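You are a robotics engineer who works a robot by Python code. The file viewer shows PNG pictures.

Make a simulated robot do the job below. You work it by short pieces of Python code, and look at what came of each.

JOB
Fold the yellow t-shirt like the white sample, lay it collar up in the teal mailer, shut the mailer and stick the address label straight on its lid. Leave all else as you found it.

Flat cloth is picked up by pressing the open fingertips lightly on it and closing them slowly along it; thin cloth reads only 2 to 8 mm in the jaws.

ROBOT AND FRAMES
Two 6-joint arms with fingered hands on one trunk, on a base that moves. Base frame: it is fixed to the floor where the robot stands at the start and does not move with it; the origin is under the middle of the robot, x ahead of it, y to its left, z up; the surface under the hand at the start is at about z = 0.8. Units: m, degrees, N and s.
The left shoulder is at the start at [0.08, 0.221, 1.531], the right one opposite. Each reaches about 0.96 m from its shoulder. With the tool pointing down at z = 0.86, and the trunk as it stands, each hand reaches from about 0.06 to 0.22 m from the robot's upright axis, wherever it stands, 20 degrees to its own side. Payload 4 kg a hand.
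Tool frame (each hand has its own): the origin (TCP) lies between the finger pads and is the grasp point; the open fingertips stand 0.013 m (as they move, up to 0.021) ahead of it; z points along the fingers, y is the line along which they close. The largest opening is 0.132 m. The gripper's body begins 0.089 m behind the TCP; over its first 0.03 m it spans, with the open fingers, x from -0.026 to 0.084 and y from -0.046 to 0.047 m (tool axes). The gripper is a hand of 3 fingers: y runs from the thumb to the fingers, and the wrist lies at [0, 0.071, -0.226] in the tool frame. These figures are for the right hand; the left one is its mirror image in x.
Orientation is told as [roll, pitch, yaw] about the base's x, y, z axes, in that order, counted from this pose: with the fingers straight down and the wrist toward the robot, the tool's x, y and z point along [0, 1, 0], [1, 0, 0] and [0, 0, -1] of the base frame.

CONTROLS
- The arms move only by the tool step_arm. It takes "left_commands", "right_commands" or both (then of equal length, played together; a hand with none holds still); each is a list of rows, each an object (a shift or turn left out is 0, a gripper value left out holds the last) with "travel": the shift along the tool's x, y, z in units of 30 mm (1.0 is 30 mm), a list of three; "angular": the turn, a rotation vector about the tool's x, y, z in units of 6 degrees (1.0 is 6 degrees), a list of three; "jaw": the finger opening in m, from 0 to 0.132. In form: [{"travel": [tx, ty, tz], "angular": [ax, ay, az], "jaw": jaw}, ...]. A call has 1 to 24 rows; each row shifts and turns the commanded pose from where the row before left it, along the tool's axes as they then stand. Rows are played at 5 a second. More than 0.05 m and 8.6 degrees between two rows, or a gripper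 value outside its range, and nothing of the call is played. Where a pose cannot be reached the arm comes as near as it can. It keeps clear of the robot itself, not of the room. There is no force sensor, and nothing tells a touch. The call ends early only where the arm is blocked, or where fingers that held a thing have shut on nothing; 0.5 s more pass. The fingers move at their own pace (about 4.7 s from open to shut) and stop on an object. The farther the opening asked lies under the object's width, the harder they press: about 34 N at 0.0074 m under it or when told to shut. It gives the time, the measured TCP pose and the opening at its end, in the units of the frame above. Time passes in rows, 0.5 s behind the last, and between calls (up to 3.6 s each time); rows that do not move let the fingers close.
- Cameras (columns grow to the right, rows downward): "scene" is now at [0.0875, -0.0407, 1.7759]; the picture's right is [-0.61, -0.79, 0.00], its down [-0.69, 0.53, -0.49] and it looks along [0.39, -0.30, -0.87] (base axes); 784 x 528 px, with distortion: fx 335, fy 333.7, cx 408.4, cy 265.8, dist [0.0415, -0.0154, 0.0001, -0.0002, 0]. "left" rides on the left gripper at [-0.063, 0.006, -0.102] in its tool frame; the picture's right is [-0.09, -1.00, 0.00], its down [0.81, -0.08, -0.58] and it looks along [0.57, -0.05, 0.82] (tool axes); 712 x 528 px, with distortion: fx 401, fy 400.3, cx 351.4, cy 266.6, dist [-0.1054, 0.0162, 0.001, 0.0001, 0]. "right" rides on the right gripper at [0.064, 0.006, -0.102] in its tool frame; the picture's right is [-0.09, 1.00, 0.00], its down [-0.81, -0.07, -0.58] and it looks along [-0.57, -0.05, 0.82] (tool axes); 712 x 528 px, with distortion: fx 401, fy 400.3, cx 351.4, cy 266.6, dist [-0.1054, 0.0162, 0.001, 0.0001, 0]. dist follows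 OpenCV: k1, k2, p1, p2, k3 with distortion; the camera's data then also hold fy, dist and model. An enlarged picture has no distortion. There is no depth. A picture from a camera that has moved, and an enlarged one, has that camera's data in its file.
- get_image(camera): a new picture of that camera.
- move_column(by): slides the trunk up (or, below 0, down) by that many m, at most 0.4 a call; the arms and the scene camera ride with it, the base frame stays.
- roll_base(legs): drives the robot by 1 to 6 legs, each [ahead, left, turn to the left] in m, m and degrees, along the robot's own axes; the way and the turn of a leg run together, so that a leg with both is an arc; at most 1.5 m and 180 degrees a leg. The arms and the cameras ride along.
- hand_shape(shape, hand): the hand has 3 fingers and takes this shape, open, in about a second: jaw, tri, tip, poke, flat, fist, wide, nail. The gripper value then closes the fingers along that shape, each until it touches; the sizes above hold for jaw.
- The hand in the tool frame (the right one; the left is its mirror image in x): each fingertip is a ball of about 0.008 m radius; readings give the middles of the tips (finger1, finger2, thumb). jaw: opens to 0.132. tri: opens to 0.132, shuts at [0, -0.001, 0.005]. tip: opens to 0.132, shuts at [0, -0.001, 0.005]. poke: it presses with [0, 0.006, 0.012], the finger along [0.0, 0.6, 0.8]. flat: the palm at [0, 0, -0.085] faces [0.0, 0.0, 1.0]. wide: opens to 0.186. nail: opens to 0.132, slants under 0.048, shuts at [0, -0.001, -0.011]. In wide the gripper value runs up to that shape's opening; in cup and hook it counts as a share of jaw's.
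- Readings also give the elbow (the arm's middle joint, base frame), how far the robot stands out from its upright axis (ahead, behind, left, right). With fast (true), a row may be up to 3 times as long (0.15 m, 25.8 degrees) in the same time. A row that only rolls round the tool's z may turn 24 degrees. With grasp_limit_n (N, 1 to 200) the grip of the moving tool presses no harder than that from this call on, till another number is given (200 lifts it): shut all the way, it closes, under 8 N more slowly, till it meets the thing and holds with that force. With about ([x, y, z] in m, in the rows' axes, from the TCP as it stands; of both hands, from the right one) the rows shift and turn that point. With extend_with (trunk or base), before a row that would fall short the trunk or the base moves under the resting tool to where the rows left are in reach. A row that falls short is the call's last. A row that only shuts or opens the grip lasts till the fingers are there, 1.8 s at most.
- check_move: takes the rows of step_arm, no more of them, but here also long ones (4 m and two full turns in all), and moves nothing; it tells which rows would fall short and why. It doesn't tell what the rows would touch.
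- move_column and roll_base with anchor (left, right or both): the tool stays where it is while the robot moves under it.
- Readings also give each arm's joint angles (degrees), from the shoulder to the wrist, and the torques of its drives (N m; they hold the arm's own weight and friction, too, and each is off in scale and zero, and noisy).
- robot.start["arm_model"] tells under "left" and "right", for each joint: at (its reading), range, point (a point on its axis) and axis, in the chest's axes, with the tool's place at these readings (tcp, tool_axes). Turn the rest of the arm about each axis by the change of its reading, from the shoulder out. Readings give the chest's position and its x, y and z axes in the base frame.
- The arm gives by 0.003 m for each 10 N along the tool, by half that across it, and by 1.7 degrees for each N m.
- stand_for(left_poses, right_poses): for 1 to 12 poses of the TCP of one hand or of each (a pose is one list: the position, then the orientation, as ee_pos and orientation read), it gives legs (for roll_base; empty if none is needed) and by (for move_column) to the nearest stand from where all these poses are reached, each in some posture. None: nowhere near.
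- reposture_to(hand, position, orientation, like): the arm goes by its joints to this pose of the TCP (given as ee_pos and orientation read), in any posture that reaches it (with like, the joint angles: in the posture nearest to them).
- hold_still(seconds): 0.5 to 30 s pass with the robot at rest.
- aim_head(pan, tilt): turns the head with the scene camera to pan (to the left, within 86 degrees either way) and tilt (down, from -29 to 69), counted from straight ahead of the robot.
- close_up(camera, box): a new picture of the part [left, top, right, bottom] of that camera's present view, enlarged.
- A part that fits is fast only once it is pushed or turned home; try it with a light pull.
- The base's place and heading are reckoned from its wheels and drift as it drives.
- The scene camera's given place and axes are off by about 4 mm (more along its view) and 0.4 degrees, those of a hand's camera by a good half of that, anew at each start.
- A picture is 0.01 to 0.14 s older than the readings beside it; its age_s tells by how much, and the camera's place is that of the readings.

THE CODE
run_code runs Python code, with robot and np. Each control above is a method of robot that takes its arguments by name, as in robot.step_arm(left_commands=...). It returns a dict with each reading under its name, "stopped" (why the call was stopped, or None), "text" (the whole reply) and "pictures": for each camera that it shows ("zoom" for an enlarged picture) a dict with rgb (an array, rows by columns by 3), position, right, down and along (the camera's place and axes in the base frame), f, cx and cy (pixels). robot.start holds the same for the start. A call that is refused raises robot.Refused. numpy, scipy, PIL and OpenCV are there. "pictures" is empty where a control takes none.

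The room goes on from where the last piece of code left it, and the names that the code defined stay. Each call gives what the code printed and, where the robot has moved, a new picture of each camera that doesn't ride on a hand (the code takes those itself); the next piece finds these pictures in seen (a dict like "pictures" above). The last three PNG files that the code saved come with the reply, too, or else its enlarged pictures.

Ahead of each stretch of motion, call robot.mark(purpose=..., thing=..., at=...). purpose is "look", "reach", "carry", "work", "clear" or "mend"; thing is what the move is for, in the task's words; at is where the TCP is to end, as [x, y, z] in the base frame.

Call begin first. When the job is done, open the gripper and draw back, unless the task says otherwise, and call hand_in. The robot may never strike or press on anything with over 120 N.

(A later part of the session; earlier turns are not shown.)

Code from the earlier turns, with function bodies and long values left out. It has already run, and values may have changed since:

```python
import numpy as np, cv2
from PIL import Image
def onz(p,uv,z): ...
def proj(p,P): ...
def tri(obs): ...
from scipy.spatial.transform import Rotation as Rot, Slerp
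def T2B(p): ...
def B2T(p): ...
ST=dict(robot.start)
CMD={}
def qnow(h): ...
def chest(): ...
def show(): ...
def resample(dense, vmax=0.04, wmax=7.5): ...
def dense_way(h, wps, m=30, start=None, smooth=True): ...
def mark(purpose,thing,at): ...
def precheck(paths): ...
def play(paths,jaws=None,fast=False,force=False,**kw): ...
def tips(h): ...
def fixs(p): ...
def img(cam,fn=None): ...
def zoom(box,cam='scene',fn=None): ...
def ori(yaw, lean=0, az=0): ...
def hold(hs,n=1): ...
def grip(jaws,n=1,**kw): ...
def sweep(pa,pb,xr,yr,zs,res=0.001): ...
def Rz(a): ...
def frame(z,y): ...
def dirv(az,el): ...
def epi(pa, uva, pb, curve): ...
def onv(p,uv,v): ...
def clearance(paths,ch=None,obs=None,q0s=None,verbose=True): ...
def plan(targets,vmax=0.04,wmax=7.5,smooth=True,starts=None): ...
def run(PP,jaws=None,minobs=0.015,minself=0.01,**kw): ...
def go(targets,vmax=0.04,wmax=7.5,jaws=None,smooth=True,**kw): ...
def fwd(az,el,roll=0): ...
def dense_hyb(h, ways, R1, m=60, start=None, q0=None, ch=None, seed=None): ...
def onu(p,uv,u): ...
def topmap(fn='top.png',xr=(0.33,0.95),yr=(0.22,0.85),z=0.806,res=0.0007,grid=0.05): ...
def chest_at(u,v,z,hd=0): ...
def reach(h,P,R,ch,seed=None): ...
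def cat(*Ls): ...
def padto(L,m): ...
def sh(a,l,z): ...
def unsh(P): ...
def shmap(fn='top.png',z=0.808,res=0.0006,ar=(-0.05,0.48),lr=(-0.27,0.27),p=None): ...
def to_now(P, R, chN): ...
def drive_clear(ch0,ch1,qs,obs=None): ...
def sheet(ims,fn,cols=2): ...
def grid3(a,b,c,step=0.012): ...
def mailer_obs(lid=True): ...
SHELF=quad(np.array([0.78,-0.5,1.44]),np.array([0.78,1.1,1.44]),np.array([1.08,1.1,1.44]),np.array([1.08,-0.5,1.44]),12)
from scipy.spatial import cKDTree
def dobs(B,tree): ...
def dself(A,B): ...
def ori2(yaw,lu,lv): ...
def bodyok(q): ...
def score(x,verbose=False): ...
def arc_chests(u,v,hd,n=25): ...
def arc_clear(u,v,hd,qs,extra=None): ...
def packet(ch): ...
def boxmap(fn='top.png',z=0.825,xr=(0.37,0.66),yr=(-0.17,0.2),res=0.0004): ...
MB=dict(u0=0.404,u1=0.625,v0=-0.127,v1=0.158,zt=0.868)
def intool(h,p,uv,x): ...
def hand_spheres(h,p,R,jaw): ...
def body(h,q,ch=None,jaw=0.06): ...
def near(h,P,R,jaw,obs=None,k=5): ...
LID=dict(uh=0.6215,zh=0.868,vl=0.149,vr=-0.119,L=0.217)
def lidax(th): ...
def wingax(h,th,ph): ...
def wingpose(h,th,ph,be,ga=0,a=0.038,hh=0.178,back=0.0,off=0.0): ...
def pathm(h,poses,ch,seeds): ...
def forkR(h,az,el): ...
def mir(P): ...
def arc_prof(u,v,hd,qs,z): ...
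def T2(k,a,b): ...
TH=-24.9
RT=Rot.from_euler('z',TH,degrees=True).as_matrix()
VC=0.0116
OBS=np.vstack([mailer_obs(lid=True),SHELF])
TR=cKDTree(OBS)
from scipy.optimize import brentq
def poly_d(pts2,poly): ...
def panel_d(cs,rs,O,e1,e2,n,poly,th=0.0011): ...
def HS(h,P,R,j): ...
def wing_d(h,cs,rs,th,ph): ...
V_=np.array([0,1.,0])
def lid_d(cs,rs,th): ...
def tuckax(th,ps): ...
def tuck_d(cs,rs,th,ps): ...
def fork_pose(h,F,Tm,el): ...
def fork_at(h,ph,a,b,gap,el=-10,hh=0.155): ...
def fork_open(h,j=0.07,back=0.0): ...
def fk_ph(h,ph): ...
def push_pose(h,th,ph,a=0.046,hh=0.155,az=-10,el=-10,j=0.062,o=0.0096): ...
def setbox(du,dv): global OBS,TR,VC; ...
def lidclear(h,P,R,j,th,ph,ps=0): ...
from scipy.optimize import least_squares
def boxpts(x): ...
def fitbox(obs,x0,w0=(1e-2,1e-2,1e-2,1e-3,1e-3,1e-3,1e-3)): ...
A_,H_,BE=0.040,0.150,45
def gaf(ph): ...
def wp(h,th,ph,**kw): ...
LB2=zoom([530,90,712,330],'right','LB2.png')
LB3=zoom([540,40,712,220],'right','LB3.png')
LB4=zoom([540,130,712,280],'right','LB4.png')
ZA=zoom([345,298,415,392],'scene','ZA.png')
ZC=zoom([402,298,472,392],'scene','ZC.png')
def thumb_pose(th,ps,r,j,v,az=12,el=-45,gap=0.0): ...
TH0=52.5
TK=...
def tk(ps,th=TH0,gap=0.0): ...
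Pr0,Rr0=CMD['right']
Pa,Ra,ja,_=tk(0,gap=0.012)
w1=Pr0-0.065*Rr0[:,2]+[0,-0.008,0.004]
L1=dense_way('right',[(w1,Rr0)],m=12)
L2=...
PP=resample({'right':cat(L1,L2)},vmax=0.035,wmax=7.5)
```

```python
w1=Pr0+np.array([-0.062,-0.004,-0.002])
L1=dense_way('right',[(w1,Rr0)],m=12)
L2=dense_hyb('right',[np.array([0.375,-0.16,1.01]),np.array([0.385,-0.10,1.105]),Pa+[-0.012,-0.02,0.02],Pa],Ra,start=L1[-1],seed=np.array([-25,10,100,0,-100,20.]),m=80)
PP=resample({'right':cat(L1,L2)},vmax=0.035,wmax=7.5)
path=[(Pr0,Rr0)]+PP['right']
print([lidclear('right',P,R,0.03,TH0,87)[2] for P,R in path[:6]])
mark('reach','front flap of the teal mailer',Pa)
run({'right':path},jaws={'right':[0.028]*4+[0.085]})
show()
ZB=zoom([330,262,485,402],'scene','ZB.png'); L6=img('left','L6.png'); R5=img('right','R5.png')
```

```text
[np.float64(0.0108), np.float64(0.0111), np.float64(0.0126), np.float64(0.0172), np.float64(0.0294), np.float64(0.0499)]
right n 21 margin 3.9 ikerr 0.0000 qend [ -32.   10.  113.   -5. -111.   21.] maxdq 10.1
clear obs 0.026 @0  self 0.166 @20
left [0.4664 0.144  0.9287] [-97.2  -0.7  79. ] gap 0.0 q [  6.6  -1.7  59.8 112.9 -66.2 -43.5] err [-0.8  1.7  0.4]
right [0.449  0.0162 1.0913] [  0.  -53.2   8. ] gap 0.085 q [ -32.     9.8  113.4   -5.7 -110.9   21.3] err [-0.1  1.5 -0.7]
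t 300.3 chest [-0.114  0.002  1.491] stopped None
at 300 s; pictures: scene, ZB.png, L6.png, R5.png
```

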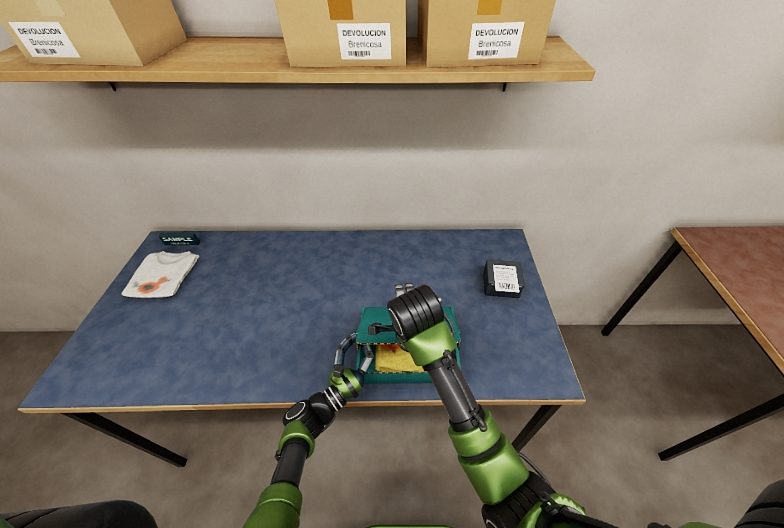

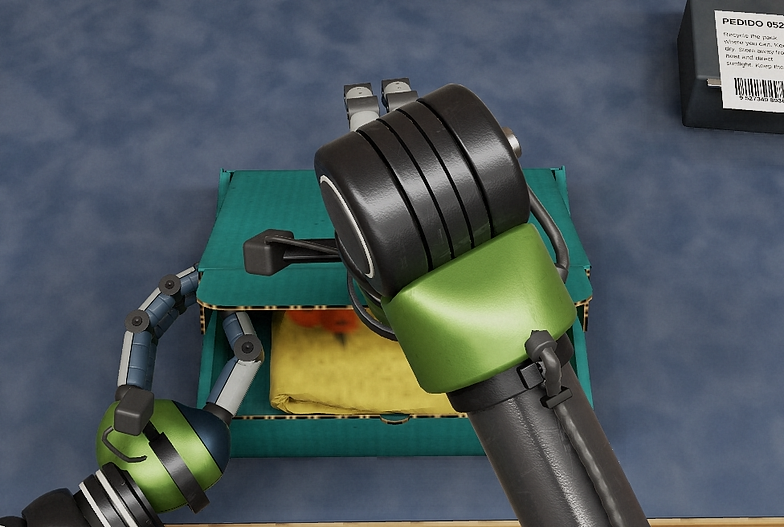

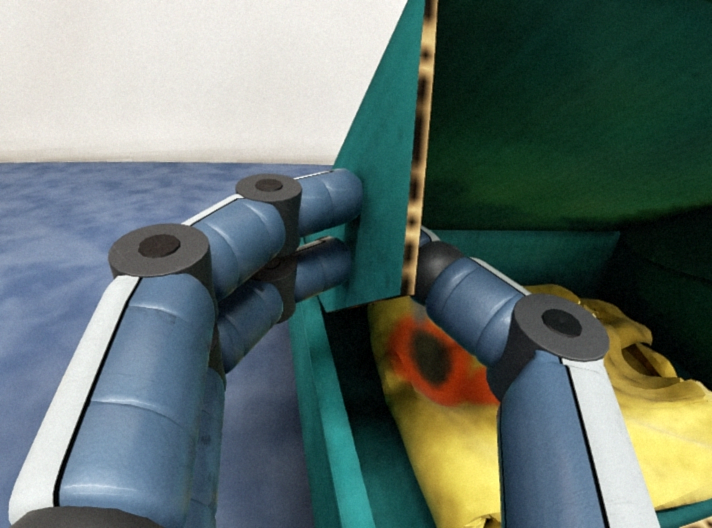

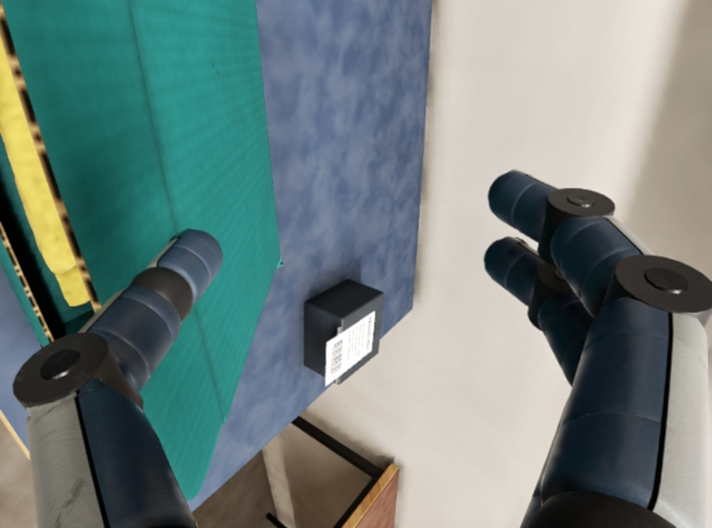

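```python
setbox(0,-0.003)
def drawbox(p,th,ps,fn,ph=88):
    im=np.ascontiguousarray(p['rgb']).copy()
    def line(a,b,col):
        X=[a+(b-a)*t for t in np.linspace(0,1,40)]
        for x in X:
            if (x-p['position'])@p['along']<0.02: continue
            uv=proj(p,x)[0]
            if abs(uv[0])<3000 and abs(uv[1])<3000: cv2.circle(im,(int(uv[0]*8),int(uv[1]*8)),8,col,-1,cv2.LINE_AA,3)
    O,d,n=tuckax(th,ps)
    line(O-0.13*V_,O+0.13*V_,(255,0,0)); line(O+0.061*d-0.104*V_,O+0.061*d+0.104*V_,(255,0,255))
    line(np.array([MB['u0']+0.001,MB['v0'],0.868]),np.array([MB['u0']+0.001,MB['v1'],0.868]),(255,255,0))
    H=np.array([LID['uh'],VC,0.869]); line(H-0.132*V_,H+0.132*V_,(255,255,255))
    for s in(1,-1):
        line(H+s*0.132*V_,O+s*0.132*V_,(255,128,0))
    Image.fromarray(im).save(fn)
drawbox(R5,TH0,0,'a.png'); drawbox(ZB,TH0,0,'b.png')
```

```text
at 300 s; pictures: a.png, b.png
```

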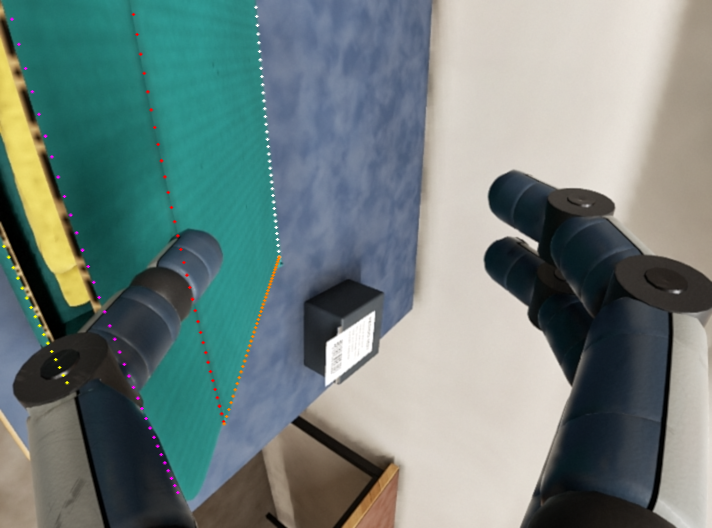

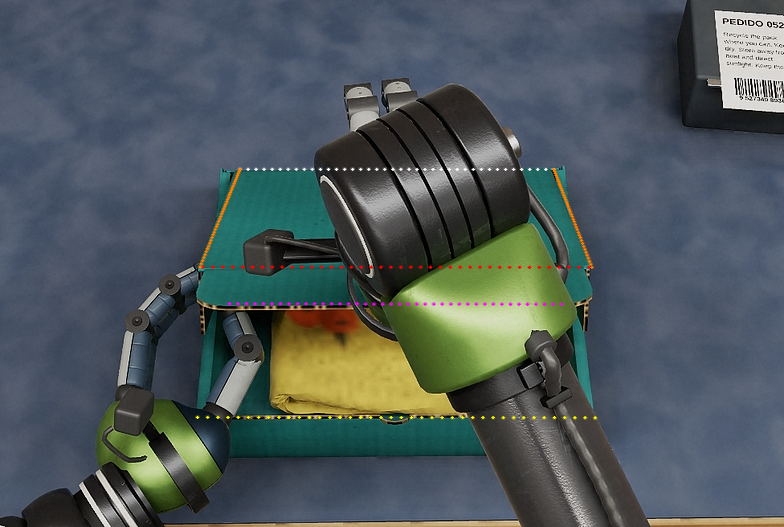

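```python
def tk2(ps,j,th=TH0,gap=0.0,r=None,el=None):
    r0,_,el0=[float(np.interp(ps,TK[:,0],TK[:,i])) for i in(1,2,3)]
    P,R,o=thumb_pose(th,ps,r or r0,j,VC,az=8,el=el or el0,gap=gap); return P,R
sq=[(0,0.085,0.006),(0,0.085,0.0),(7,0.085,0),(15,0.085,0),(23,0.080,0),(31,0.075,0),(39,0.070,0),(47,0.065,0),(54,0.060,0),(60,0.060,0)]
path=[tk2(ps,j,gap=g) for ps,j,g in sq]
mark('work','front flap of the teal mailer',path[-1][0])
run({'right':path},jaws={'right':[s[1] for s in sq]})
show()
ZB=zoom([330,262,485,402],'scene'); L6=img('left','L6.png'); R5=img('right')
drawbox(R5,TH0,60,'a.png'); drawbox(ZB,TH0,60,'b.png')
```

```text
right n 10 margin 4.6 ikerr 0.0000 qend [ -31.    7.  107.   -2. -110.   23.] maxdq 1.3
clear obs 0.106 @9  self 0.098 @9
left [0.4664 0.144  0.9278] [-97.2  -0.7  79. ] gap 0.0006 q [  6.6  -1.6  59.5 113.  -66.3 -43.8] err [-0.8  1.7 -0.5]
right [0.422  0.0125 1.0214] [  0.4 -44.9   7.9] gap 0.0603 q [ -31.7    6.9  107.8   -1.8 -110.    22.8] err [-1.   1.3  0.5]
t 302.9 chest [-0.114  0.002  1.491] stopped None
at 303 s; pictures: scene, L6.png, a.png, b.png
```

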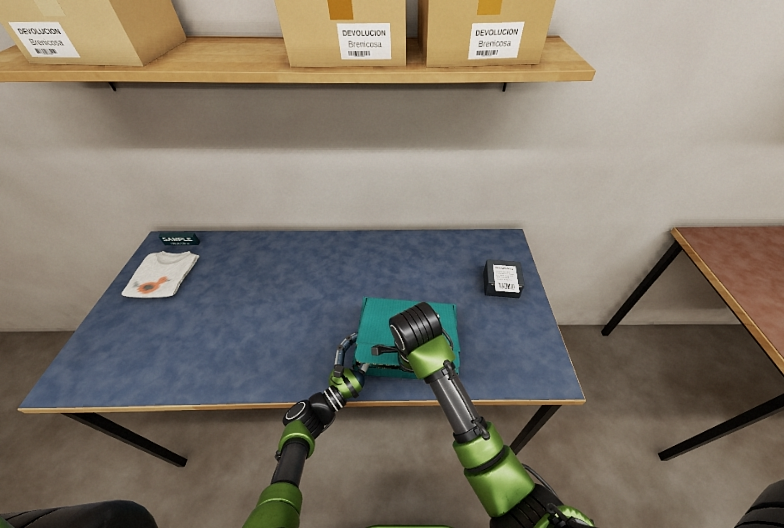

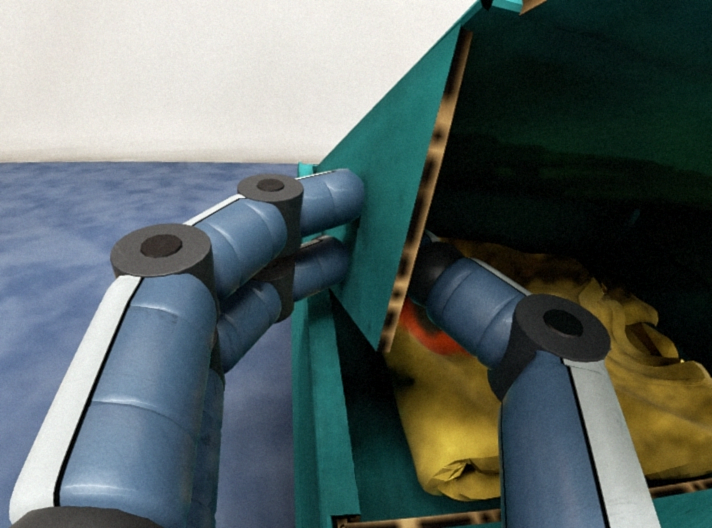

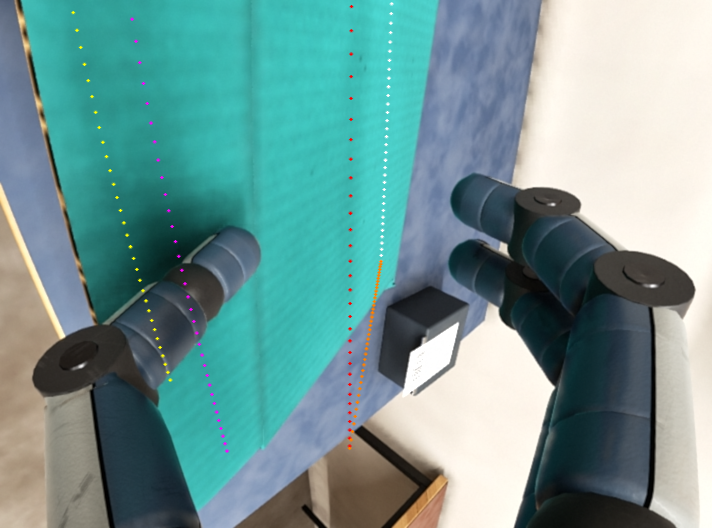

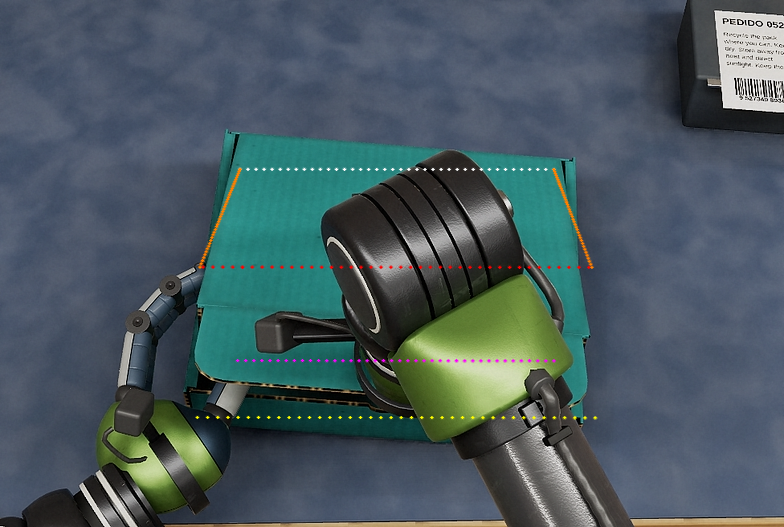

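```python
ZA=zoom([345,288,415,392],'scene','ZA.png'); ZC=zoom([402,288,472,392],'scene','ZC.png')
print(ST['left_joint torques'],ST['right_joint torques'])
```

```text
[0.07, 9.84, 0.1, 8.38, 0.96, -1.01, -0.69] [0.28, 8.76, 0.97, 1.66, 0.19, 0.32, 0.13]
at 303 s; pictures: ZA.png, ZC.png
```

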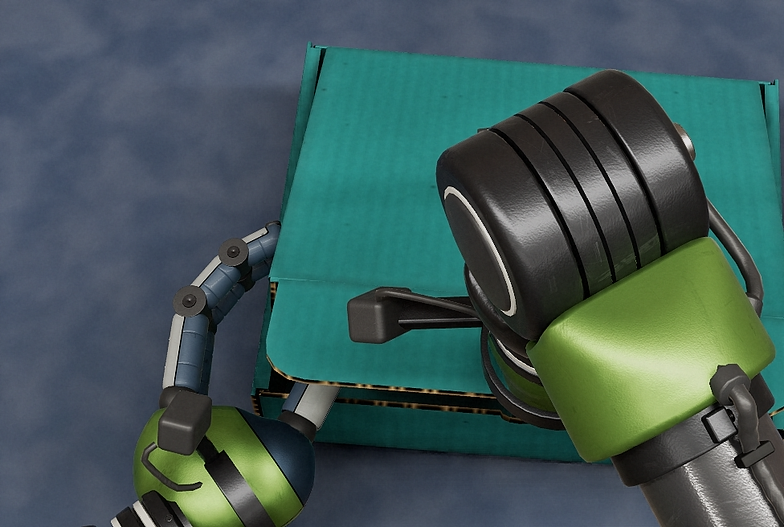

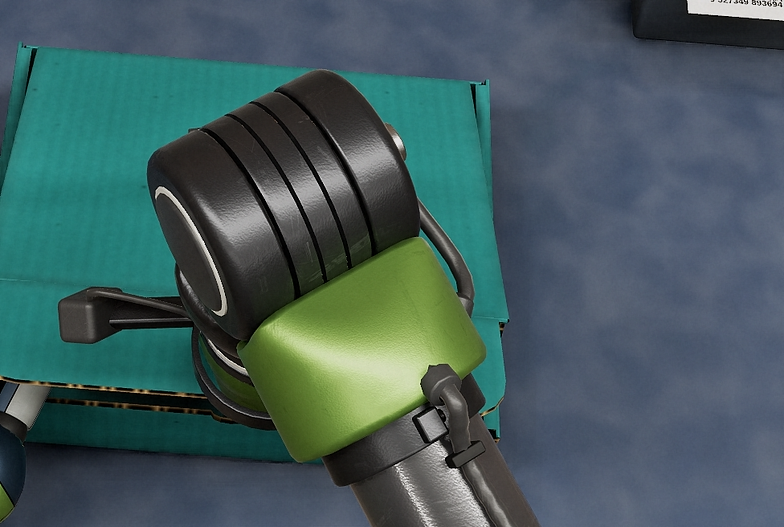

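```python
def boxpts6(x):
    B=boxpts([0,0,0,x[6],x[7],x[8],x[9]]); c=np.array([0.5112,0.0116,0.8025])
    for s,nm in((1,'L'),(-1,'R')):
        B[nm+'fb']=np.array([0.5112-0.1106,0.0116+s*0.1445,0.8025]); B[nm+'bb']=np.array([0.5112+0.1106,0.0116+s*0.1445,0.8025])
    Rb=Rot.from_euler('xyz',x[3:6],degrees=True).as_matrix()
    return {k:c+x[:3]+Rb@(v-c) for k,v in B.items()}
def fit6(obs,x0,w0,floor=True):
    x0=np.array(x0,float)
    def res(x):
        B=boxpts6(x); r=[]
        for p,k,uv in obs:
            d=np.linalg.norm(B[k]-p['position']); r+=list((proj(p,B[k])[0]-np.array(uv))*d/p['f']*1000)
        zs=[B[k][2] for k in('Lfb','Rfb','Lbb','Rbb')]
        return np.r_[r,(min(zs)-0.8025)*1000*floor,(x-x0)*np.array(w0)]
    s=least_squares(res,x0,x_scale=[1e-3]*3+[1]*7); B=boxpts6(s.x)
    print('fit',np.round(s.x[:3],4),np.round(s.x[3:],1),np.round(s.fun[:-10],1),{k:np.round(B[k],3).tolist() for k in('Lfb','Rfb','Lbb','Rbb')}); return s.x
x3=fit6([(ZA,'Lback',(307,43)),(ZA,'Llid',(268,281)),(ZA,'Lfront',(250,392)),(ZC,'Rback',(490,81)),(ZC,'Rlid',(509,322)),(ZA,'Ltuck',(312,382)),(ZC,'Rfb',(500,471)),(R5,'Rback',(394,283)),(R5,'Rlid',(265,448)),(L6,'Llid',(484,2)),(L6,'Lfront',(333,514)),(L6,'Ltop',(383,350)),(L6,'Lback',(298,165))],[0,0,0.02,7,-5,0,65,88,87,10],[1e-2]*3+[1e-3]*4+[1e-2,1,1e-3])
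```

```text
fit [0.0029 0.0015 0.024 ] [ 4.  -4.9 -2.8 64.  87.6 87.   6.7] [ 1.3 -0.6  3.9 -0.5  2.5  2.1  0.2 -1.8  0.7 -1.7  0.6  0.  -9.9  2.1
  1.   1.4 -0.5  0.1  0.6  2.8 -0.2  2.3  0.1 -2.1 -1.   0.9  4.5] {'Lfb': [0.41, 0.163, 0.827], 'Rfb': [0.398, -0.126, 0.807], 'Lbb': [0.63, 0.152, 0.846], 'Rbb': [0.618, -0.136, 0.826]}
at 303 s; pictures: none, as the robot has not moved
```

```python
B6=boxpts6(x3); Rb=Rot.from_euler('xyz',x3[3:6],degrees=True).as_matrix(); c0=np.array([0.5112,0.0116,0.8025])
Pt=tips('left'); pin=(Pt[0]+Pt[1])/4+Pt[2]/2
loc=Rb.T@(pin-c0-x3[:3])+c0-np.array([0.6195,0.0116,0.868]); eh,en=lidax(x3[6]); print('pin a,h',loc@en,loc@eh,loc[1])
print('thumb',tips('right')[2])
TH1=61
PA,RA=wingpose('left',TH1,89,BE+13,-12,A_,H_); PA=PA+[0,0.002,0]
PB,RB,o=thumb_pose(TH1,0,0.042,0.06,VC+0.002,az=8,el=-45,gap=0.003)
print(PA,CMD['left'][0],PB,CMD['right'][0],o)
print(lidclear('left',PA,RA,0.0,TH1,89))
PP=plan({'left':[(PA,RA)],'right':[(PB,RB)]},vmax=0.005,wmax=2)
c=clearance(PP); near('left',PA,RA,0.0,k=3)
```

```text
pin a,h 0.03754822748319611 0.14785187703743644 0.1347200996820121
thumb [0.39761962 0.00846849 0.99060975]
[0.46027602 0.1435987  0.90362279] [0.46719706 0.14228304 0.92828467] [0.41980059 0.01324595 1.03530814] [0.42293368 0.01124595 1.02094496] 0.014324820306181792
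[ 0.0241  0.058  -0.0044]
left n 13 margin 11.1 ikerr 0.0421 qend [  7.  19.  13. 122. -91. -86.] maxdq 15.7
right n 13 margin 2.9 ikerr 0.0000 qend [ -32.    8.  109.   -2. -112.   23.] maxdq 0.2
clear obs 0.001 @7  self 0.102 @0
(np.float64(-0.0065), [-0.0, -0.038, -0.061], 0.012, [0.398, 0.116, 0.868])
(np.float64(-0.0043), [0.0, -0.032, -0.074], 0.012, [0.398, 0.128, 0.868])
(np.float64(-0.0034), [0.0, -0.0, -0.1], 0.03, [0.398, 0.152, 0.855])
at 303 s; pictures: none, as the robot has not moved
```

```python
PA,RA=wingpose('left',TH1,89,30,-12,0.038,0.149); PA=PA+[0,0.002,0]
print(PA, lidclear('left',PA,RA,0.0,TH1,89))
PP=plan({'left':[(PA,RA)],'right':[(PB,RB)]},vmax=0.005,wmax=2)
c=clearance(PP); near('left',PA,RA,0.0,k=3)
if c['obs']>0.008:
    mark('mend','teal mailer',PA)
    run(PP,minobs=0.008)
    show()
    ZA=zoom([345,298,415,392],'scene','ZA.png'); ZC=zoom([402,298,472,392],'scene','ZC.png'); L6=img('left'); R5=img('right'); sheet([L6,R5],'a.png')
```

```text
[0.46156879 0.14353706 0.9069439 ] [ 0.0191  0.0369 -0.0044]
left n 6 margin 49.0 ikerr 0.0000 qend [  8.  -2.  61. 107. -65. -36.] maxdq 1.4
right n 6 margin 2.9 ikerr 0.0000 qend [ -32.    8.  109.   -2. -112.   23.] maxdq 0.5
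clear obs 0.019 @5  self 0.103 @0
(np.float64(0.0193), [0.012, 0.008, 0.005], 0.0082, [0.47, 0.146, 0.868])
(np.float64(0.0214), [0.012, 0.013, -0.001], 0.0082, [0.47, 0.146, 0.868])
(np.float64(0.0222), [0.0, 0.0, -0.1], 0.03, [0.398, 0.152, 0.868])
left n 6 margin 49.0 ikerr 0.0000 qend [  8.  -2.  61. 107. -65. -36.] maxdq 1.4
right n 6 margin 2.9 ikerr 0.0000 qend [ -32.    8.  109.   -2. -112.   23.] maxdq 0.5
clear obs 0.019 @5  self 0.103 @0
left [0.4614 0.1451 0.9072] [-91.   -1.   77.6] gap 0.0003 q [  7.9  -2.6  61.4 106.7 -65.  -36.5] err [-0.2  1.6  0.3]
right [0.4196 0.0148 1.0343] [  0.4 -45.1   7.8] gap 0.0606 q [ -32.2    7.3  109.5   -2.  -111.9   23.2] err [-0.2  1.6 -1. ]
t 304.7 chest [-0.114  0.003  1.491] stopped None
at 305 s; pictures: scene, ZA.png, ZC.png, a.png
```

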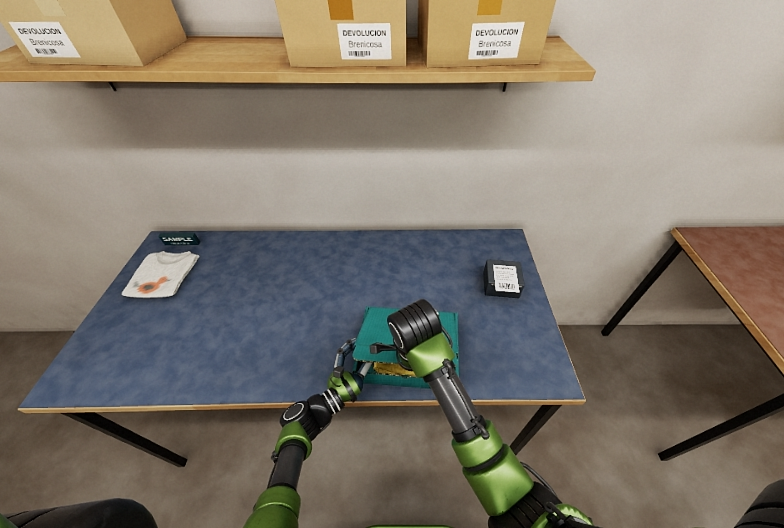

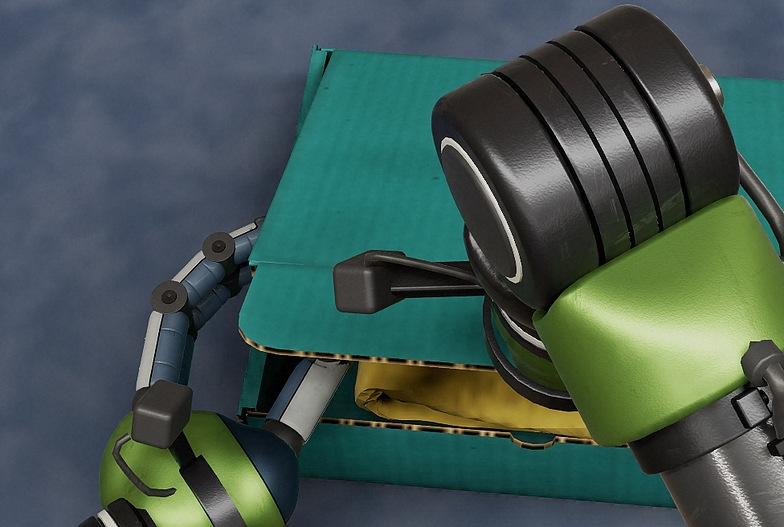

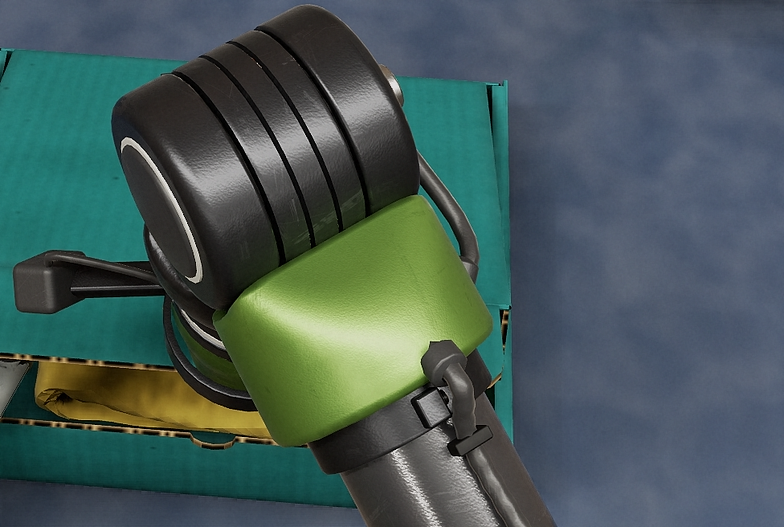

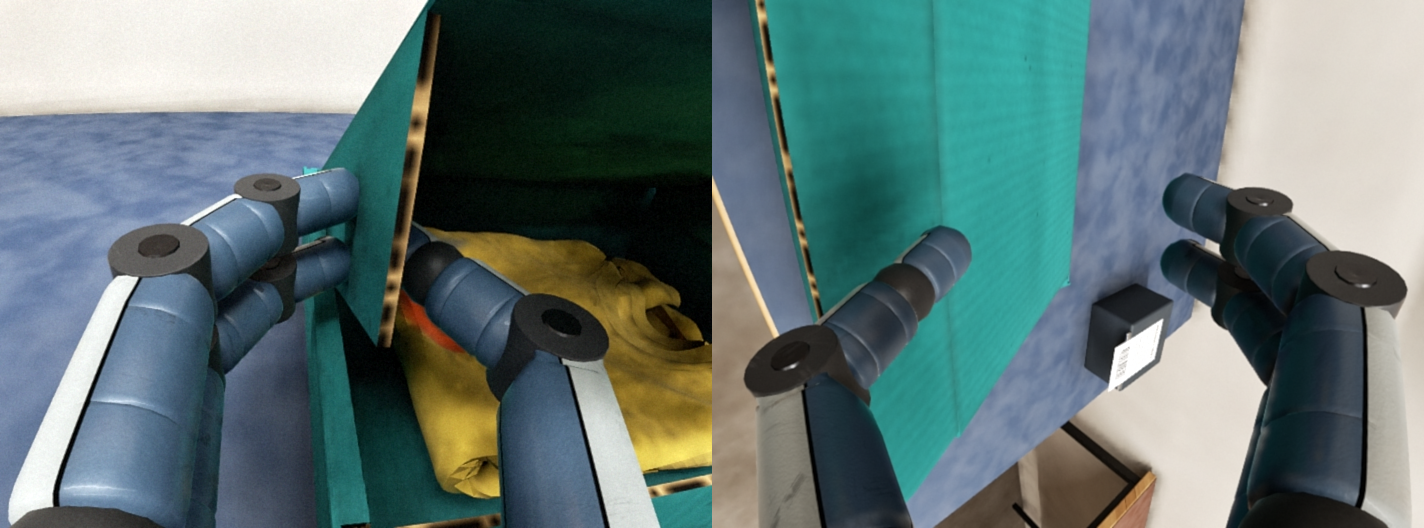

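```python
x4=fit6([(ZA,'Lback',(314,45)),(ZA,'Llid',(249,265)),(ZA,'Lfront',(237,414)),(ZC,'Rback',(507,81)),(ZC,'Rlid',(511,307)),(ZA,'Ltuck',(283,351)),(R5,'Rback',(357,285)),(R5,'Rlid',(247,436)),(L6,'Ltop',(385,346)),(L6,'Lback',(303,168))],[0,0,0.0,0,0,-4,63,88,87,3],[1e-2]*3+[1e-3]*4+[1e-2,1,1e-3])
print(ST['left_joint torques'],ST['right_joint torques'])
```

```text
fit [-0.0185 -0.0033  0.005 ] [ 0.2  1.2 -4.6 63.1 88.9 87.   0.7] [ 0.2  0.   1.7 -0.3  0.2 -0.   0.8 -0.1 -0.4  0.6  0.2 -0.  -0.  -1.6
 -1.4  0.4 -0.1 -2.1 -1.7  1.9  2. ] {'Lfb': [0.394, 0.161, 0.81], 'Rfb': [0.371, -0.127, 0.809], 'Lbb': [0.614, 0.143, 0.806], 'Rbb': [0.591, -0.145, 0.804]}
[-0.02, 6.03, 0.15, 5.2, 0.22, -0.26, 0.1] [0.99, 10.39, 0.85, 4.51, -0.08, 0.37, 0.2]
at 305 s; pictures: none, as the robot has not moved
```

```python
Image.fromarray(LB2['rgb']).save('a.png'); Image.fromarray(LB3['rgb']).save('b.png')
ZLb=zoom([470,250,540,305],'scene','c.png')
```

```text
at 305 s; pictures: a.png, b.png, c.png
```

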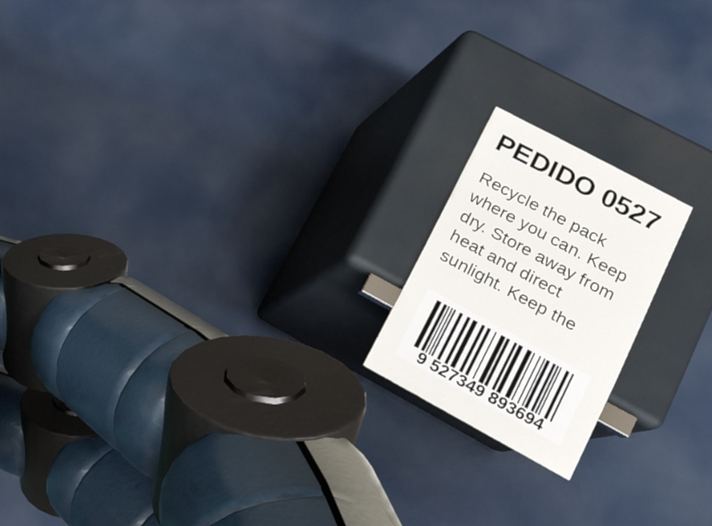

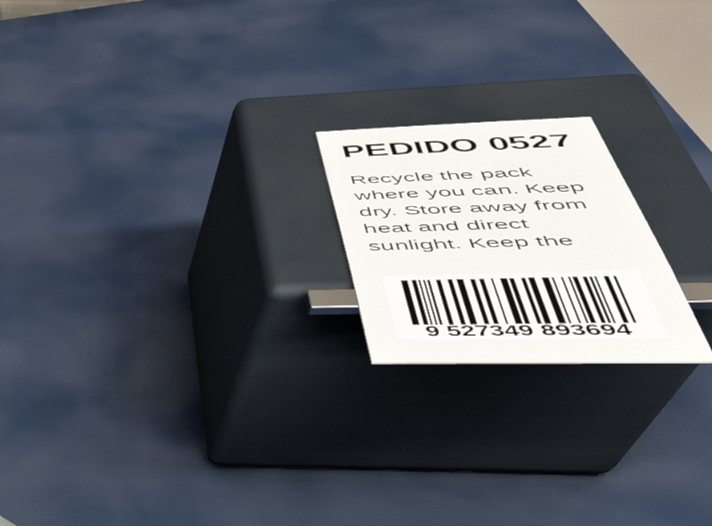

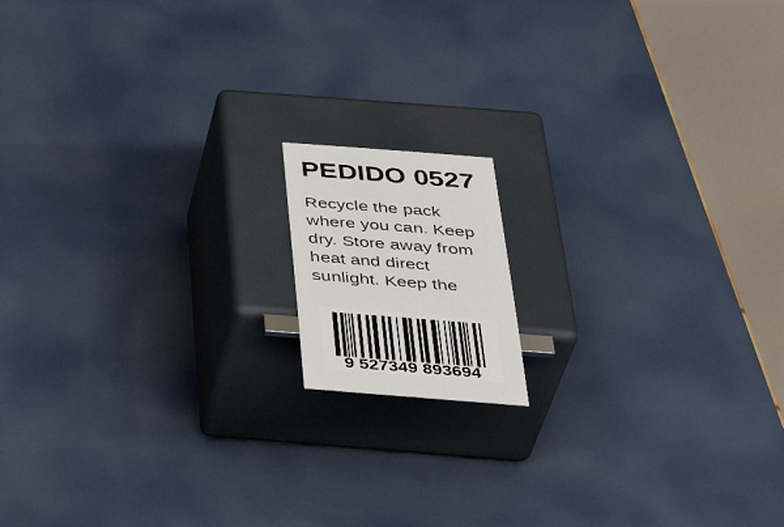

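```python
LAB={}
for nm,obs in [('far L',[(LB2,(496,107)),(LB3,(316,132)),(LB4,(183,125))]),('far R',[(LB2,(692,208)),(LB3,(591,117)),(LB4,(480,120))]),('near L',[(LB2,(363,366)),(LB3,(372,363)),(LB4,(282,248))]),('near R',[(LB2,(569,479)),(LB4,(696,253))]),
  ('bar L',[(LB2,(361,291)),(LB3,(310,307)),(LB4,(199,220))]),('bar R',[(LB2,(628,435)),(LB4,(701,221))]),('foot L',[(LB2,(259,317)),(LB3,(208,462))])]:
    X,e=tri(obs); LAB[nm]=T2B(X); print(nm,np.round(X,4),e)
for nm,q in [('far L',(283,143)),('far R',(493,158)),('near L',(304,388)),('near R',(529,406))]: print(nm,np.round(onz(ZLb,q,B2T(LAB[nm])[2]),4))
def reframe(cx,cy,yaw):
    # box centre (cx,cy) and yaw in the present T frame -> new T frame aligned with the box
    global TH,RT,VC,OBS,TR
    cB=T2B([cx,cy,0]); old={h:(T2B(CMD[h][0]),RT@CMD[h][1]) for h in CMD}
    TH+=yaw; RT=Rot.from_euler('z',TH,degrees=True).as_matrix(); c=B2T(cB)
    for h in old: CMD[h]=(B2T(old[h][0]),RT.T@old[h][1])
    MB.update(u0=c[0]-0.1106,u1=c[0]+0.1106,v0=c[1]-0.1445,v1=c[1]+0.1445); VC=c[1]
    LID.update(uh=c[0]+0.1083,vl=VC+0.132,vr=VC-0.132)
    OBS=np.vstack([mailer_obs(lid=False),SHELF]); TR=cKDTree(OBS); print('TH',TH,MB)
reframe(0.5112-0.0175,0.0116-0.0033,-4.6)
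R5=img('right'); ZB=zoom([330,262,485,402],'scene'); L6=img('left')
drawbox(R5,63,0.5,'a.png'); drawbox(ZB,63,0.5,'b.png'); drawbox(L6,63,0.5,'c.png')
```

```text
far L [ 0.7888 -0.289   0.8727] [array([-2.9, -0.9]), array([ 0.7, -0.6]), array([ 3.1, -0.3])]
far R [ 0.7805 -0.3638  0.8731] [array([-4.3, -1.1]), array([-0.7, -1.2]), array([ 6.4, -0.9])]
near L [ 0.6751 -0.2772  0.8718] [array([-3. , -1.6]), array([ 1.1, -0.4]), array([ 4.3, -0.6])]
near R [ 0.6683 -0.353   0.8716] [array([-2.8, -1.8]), array([ 6.1, -1.3])]
bar L [ 0.7013 -0.2681  0.8708] [array([-2.8, -1.9]), array([0.7, 0.8]), array([ 4.4, -1.3])]
bar R [ 0.6918 -0.3674  0.8709] [array([-3.2, -1.9]), array([ 6.2, -1.4])]
foot L [ 0.7098 -0.2604  0.8005] [array([-3.4, -1.8]), array([ 5.1, -0.3])]
far L [ 0.7908 -0.2882  0.8727]
far R [ 0.783  -0.3636  0.8731]
near L [ 0.6777 -0.2768  0.8718]
near R [ 0.6701 -0.3526  0.8716]
TH -29.5 {'u0': np.float64(0.3808440812219196), 'u1': np.float64(0.6020440812219197), 'v0': np.float64(-0.0966325263676555), 'v1': np.float64(0.19236747363234447), 'zt': 0.868}
at 305 s; pictures: a.png, b.png, c.png
```

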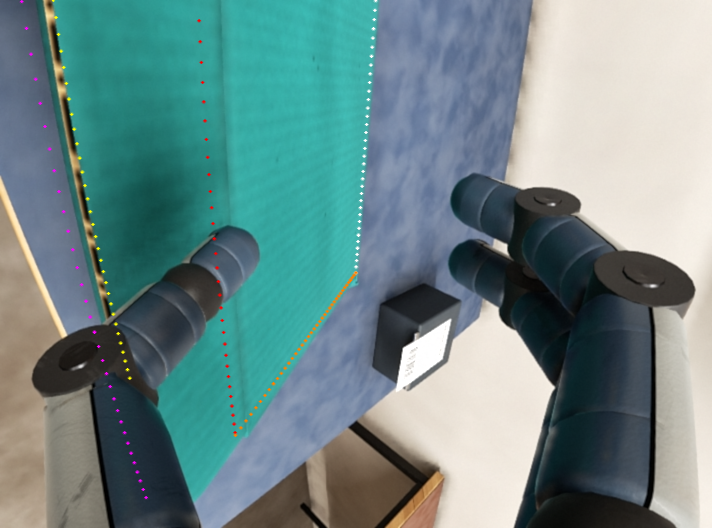

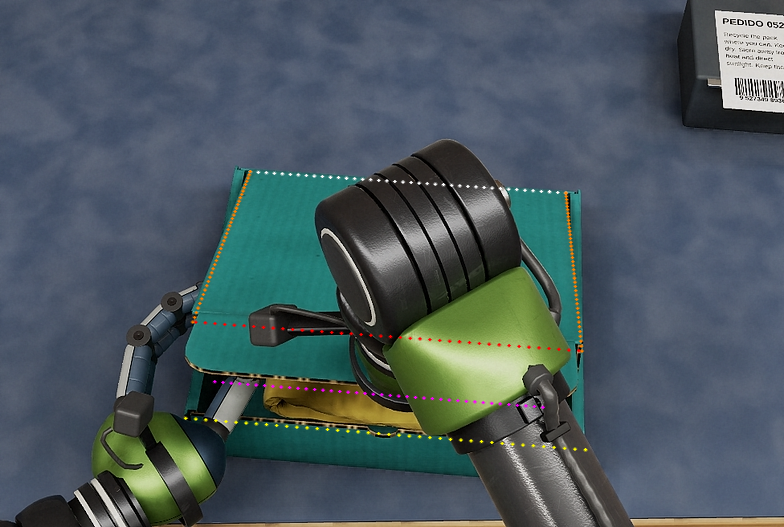

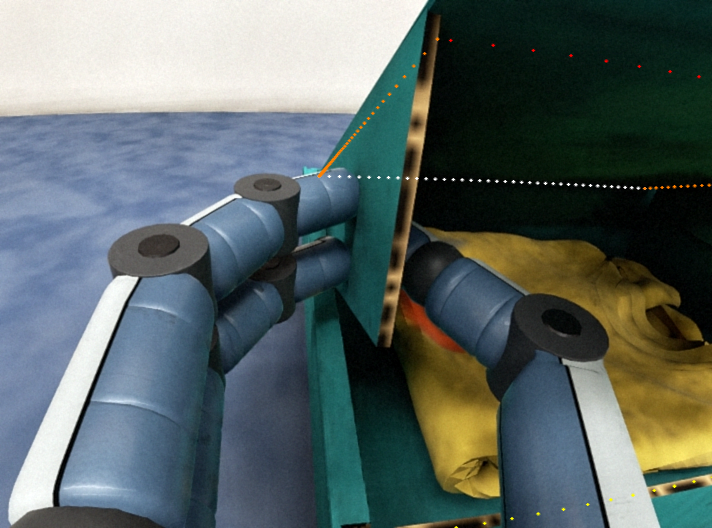

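```python
def edge_d(cs,rs):
    E=np.array([MB['u1']-0.001,0.8695]); return np.hypot(cs[:,0]-E[0],cs[:,2]-E[1])-rs
def stop_pose(el=-50,j=0.11,dv=0.03,depth=0.012,gap=0.0,az=0):
    def mk(roll,o):
        R=forkR('left',az,el)@Rz(roll); z0=dirv(0,el); nrm=dirv(0,el+90)
        return np.array([MB['u1']-0.001,VC+dv,0.8695])+(depth-0.0045)*z0+o*nrm,R
    def f(x):
        cs,rs=HS('left',*mk(*x),j); d=edge_d(cs,rs); return [(d[5:27].min()-gap)*1000,(d[27:].min()-gap)*1000]
    s=least_squares(f,[5,0.016],x_scale=[1,1e-3]); return mk(*s.x)+(s.x,)
for el in(-45,-50,-55):
  for dv in (0.02,0.04):
    P,R,x=stop_pose(el,dv=dv); q,m=reach('left',P,R,chest(),seed=np.array([0,20,70,50,-70,50.])); cs,rs=HS('left',P,R,0.11)
    print(el,dv,np.round(P,3),np.round(x,3),np.round(q),round(m),'lid65 %.3f'%lid_d(cs[:5],rs[:5],65).min(), 'lid65 all %.4f'%lid_d(cs,rs,65).min())
PS,RS,_=stop_pose(-50,dv=0.03); qS,_=reach('left',PS,RS,chest(),seed=np.array([0,20,70,50,-70,50.]))
for th,ps,r,j in [(88,0,0.045,0.06),(86,65,0.05,0.07),(75,90,0.045,0.06),(68,110,0.04,0.04),(78,105,0.035,0.04)]:
    P,R,o=thumb_pose(th,ps,r,j,VC,az=10,el=-45); q,m=reach('right',P,R,chest(),seed=np.array([-25,10,100,0,-100,20.]))
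    BL=body('left',qS,None,0.11); BR=body('right',q,None,j)
    ds=(np.linalg.norm(BL[0][:,None]-BR[0][None],axis=2)-BL[1][:,None]-BR[1][None]).min()
    print(th,ps,np.round(P,3),np.round(q),round(m),'self %.3f'%ds)
```

```text
-45 0.02 [0.616 0.068 0.874] [4.95  0.014] [-13.  28.  45.  56. -42.  44.] 43 lid65 0.007 lid65 all 0.0008
-45 0.04 [0.616 0.088 0.874] [4.95  0.014] [-11.  27.  46.  56. -44.  43.] 44 lid65 0.007 lid65 all 0.0008
-50 0.02 [0.617 0.068 0.873] [4.95  0.014] [-13.  30.  42.  52. -45.  50.] 40 lid65 0.018 lid65 all 0.0009
-50 0.04 [0.617 0.088 0.873] [4.95  0.014] [-11.  30.  44.  53. -47.  49.] 42 lid65 0.018 lid65 all 0.0009
-55 0.02 [0.617 0.068 0.871] [4.95  0.014] [-13.  34.  39.  50. -49.  54.] 37 lid65 0.029 lid65 all 0.0009
-55 0.04 [0.617 0.088 0.871] [4.95  0.014] [-11.  33.  40.  50. -50.  53.] 38 lid65 0.029 lid65 all 0.0009
88 0 [0.363 0.052 0.916] [-38.  -1.  99.  -3. -94.  32.] 21 self 0.029
86 65 [0.379 0.053 0.877] [-37.   1.  90.  -3. -87.  31.] 28 self 0.032
75 90 [0.394 0.052 0.913] [-35.   2.  94.  -2. -93.  29.] 22 self 0.032
68 110 [0.405 0.051 0.932] [-34.   4.  96.  -2. -96.  28.] 19 self 0.034
78 105 [0.398 0.051 0.9  ] [-35.   3.  92.  -2. -90.  29.] 25 self 0.034
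at 305 s; pictures: none, as the robot has not moved
```

```python
P0,R0=CMD['left']; print(P0,CMD['right'][0],tips('right')[2])
w1=P0+np.array([-0.062,0.004,0.003])
Ppre,Rpre,_=stop_pose(-50,dv=0.03,gap=0.02,depth=0.0)
sdS=np.array([0,20,70,50,-70,50.])
A1=dense_way('left',[(w1,R0),(np.array([0.372,0.255,0.935]),R0)],m=10)
A2=dense_hyb('left',[np.array([0.43,0.27,0.985]),np.array([0.55,0.16,0.97]),Ppre],Rpre,start=A1[-1],seed=sdS,m=60)
ths=np.linspace(60,87.5,len(A2))
B0=CMD['right']; Bs=thumb_pose(60,0,0.04,0.06,VC,az=10,el=-45)[:2]
B1=dense_way('right',[Bs],m=20)
B2=[thumb_pose(t,0,0.04,0.06,VC,az=10,el=-45)[:2] for t in ths]
PP=resample({'left':cat(A1,A2),'right':cat(B1,B2)},vmax=0.03,wmax=6)
PP={'left':[(P0,R0)]+PP['left'],'right':[B0]+PP['right']}
c=clearance(PP); print(precheck(PP))
zs=[b[0][2] for b in B2][::-1]
for i,((P,R),(Pb,_)) in enumerate(zip(PP['left'],PP['right'])):
    th=float(np.interp(Pb[2],zs,ths[::-1])); print(i,np.round(P,3),'th %.0f'%th,lidclear('left',P,R,0.028 if i<7 else 0.08,th,87),np.round(Pb,3))
```

```text
[0.4485705  0.18009203 0.9069439 ] [0.41738605 0.04687084 1.03530814] [0.42494272 0.00978979 1.0333996 ]
left n 22 margin 34.5 ikerr 0.0000 qend [-12.  30.  47.  49. -49.  53.] maxdq 10.2
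right n 22 margin 2.5 ikerr 0.0000 qend [-38.  -1.  99.  -3. -94.  32.] maxdq 2.3
clear obs 0.018 @21  self 0.029 @21
True
0 [0.449 0.18  0.907] th 60 [0.0249 0.0312 0.0097] [0.417 0.047 1.035]
1 [0.438 0.18  0.907] th 60 [0.029  0.0384 0.0095] [0.417 0.047 1.035]
2 [0.422 0.181 0.907] th 60 [0.0358 0.0502 0.0097] [0.416 0.048 1.035]
3 [0.401 0.182 0.908] th 60 [0.0452 0.052  0.0111] [0.414 0.049 1.036]
4 [0.38  0.194 0.914] th 60 [0.0562 0.0585 0.0206] [0.411 0.05  1.036]
5 [0.374 0.221 0.923] th 60 [0.0575 0.0585 0.0292] [0.409 0.051 1.036]
6 [0.372 0.249 0.933] th 60 [0.0654 0.0669 0.0492] [0.408 0.052 1.036]
7 [0.381 0.264 0.955] th 62 [0.0393 0.0391 0.0384] [0.402 0.052 1.027]
8 [0.401 0.269 0.975] th 66 [0.034  0.0262 0.0353] [0.395 0.052 1.013]
9 [0.429 0.27  0.985] th 69 [0.042  0.0329 0.0443] [0.388 0.052 0.998]
10 [0.455 0.258 0.984] th 71 [0.0427 0.0433 0.0449] [0.384 0.052 0.988]
11 [0.477 0.238 0.982] th 73 [0.0517 0.0529 0.0528] [0.381 0.052 0.981]
12 [0.498 0.217 0.979] th 74 [0.0616 0.0668 0.065 ] [0.379 0.052 0.976]
13 [0.518 0.195 0.977] th 76 [0.0683 0.0686 0.07  ] [0.378 0.052 0.97 ]
14 [0.537 0.174 0.973] th 77 [0.0682 0.0695 0.0695] [0.376 0.052 0.963]
15 [0.557 0.153 0.968] th 79 [0.0735 0.0789 0.0758] [0.374 0.052 0.955]
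16 [0.576 0.133 0.957] th 81 [0.0659 0.0941 0.0669] [0.372 0.052 0.947]
17 [0.594 0.114 0.941] th 83 [0.053  0.1085 0.0562] [0.37  0.052 0.938]
18 [0.607 0.099 0.924] th 85 [0.0377 0.1213 0.0485] [0.369 0.052 0.93 ]
19 [0.616 0.088 0.91 ] th 86 [0.0272 0.131  0.0456] [0.369 0.052 0.924]
20 [0.622 0.082 0.901] th 87 [0.022  0.1379 0.0443] [0.368 0.052 0.92 ]
21 [0.625 0.078 0.895] th 88 [0.0199 0.1422 0.0446] [0.368 0.052 0.918]
at 305 s; pictures: scene
```

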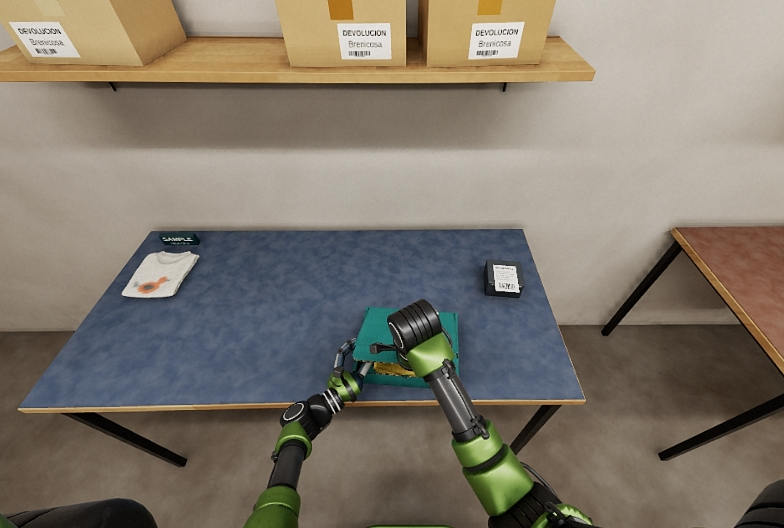

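```python
mark('clear','side flap of the teal mailer',PP['left'][6][0])
play({h:PP[h][:7] for h in PP},jaws={'left':0.028})
show()
R5=img('right'); ZB=zoom([330,262,485,402],'scene')
drawbox(R5,61,0.5,'a.png'); drawbox(ZB,61,0.5,'b.png')
```

```text
left [0.3724 0.2501 0.9322] [-90.9  -1.   82.2] gap 0.0278 q [ 27.5 -12.1  75.7  94.6 -80.9 -28.1] err [ 0.3  0.9 -0.8]
right [0.4078 0.0535 1.0357] [  0.3 -44.9   9.9] gap 0.0606 q [ -34.2    7.3  109.8   -2.4 -112.6   27.6] err [-0.3  1.6 -0.6]
t 308.3 chest [-0.114 -0.007  1.491] stopped None
at 308 s; pictures: scene, a.png, b.png
```

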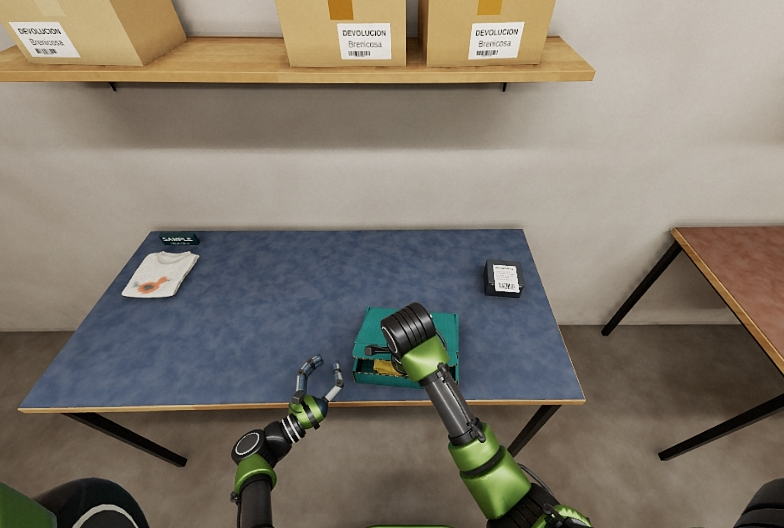

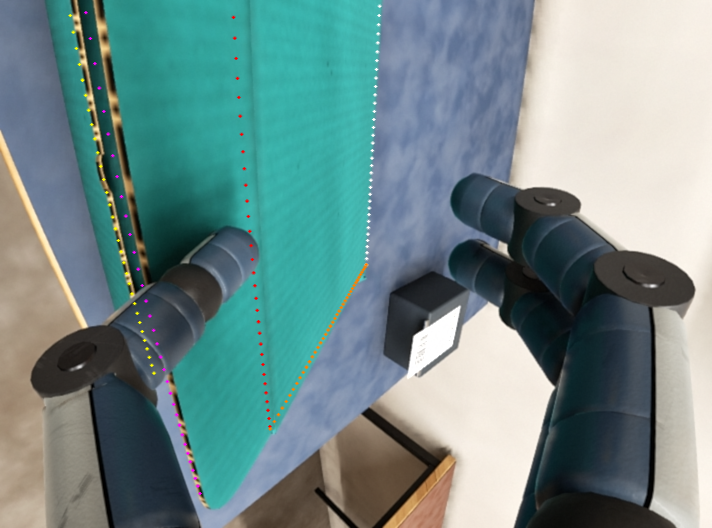

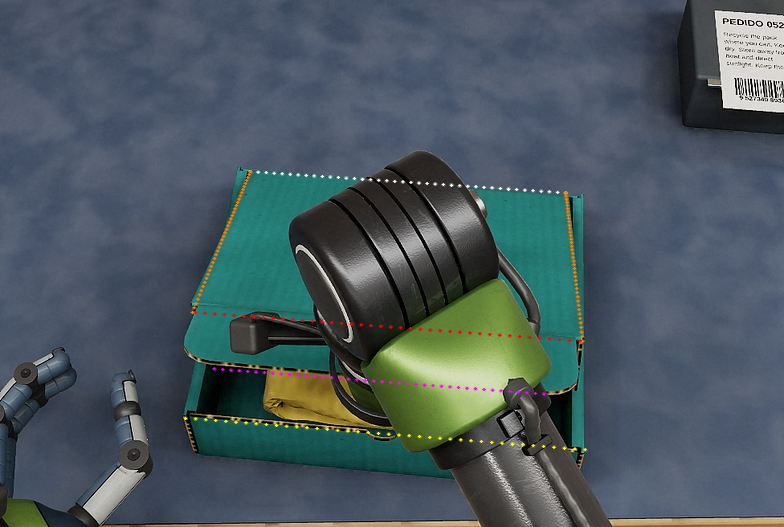

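```python
mark('work','lid of the teal mailer',PP['right'][-1][0])
play({h:PP[h][7:] for h in PP},jaws={'left':0.11})
show()
R5=img('right'); ZB=zoom([330,262,485,402],'scene'); L6=img('left')
drawbox(R5,88,0.5,'a.png'); drawbox(ZB,88,0.5,'b.png'); drawbox(L6,88,0.5,'c.png')
```

```text
left [0.6241 0.0783 0.8952] [-40.   -3.1  86. ] gap 0.1099 q [-11.9  28.5  49.8  49.2 -50.   54. ] err [-0.6  0.4  0. ]
right [0.3681 0.0526 0.9177] [  0.3 -44.9   9.9] gap 0.0612 q [-38.   -0.9  99.3  -2.5 -94.1  32.1] err [ 0.1  0.6 -0.5]
t 312.2 chest [-0.113 -0.007  1.491] stopped None
at 312 s; pictures: scene, a.png, b.png, c.png
```

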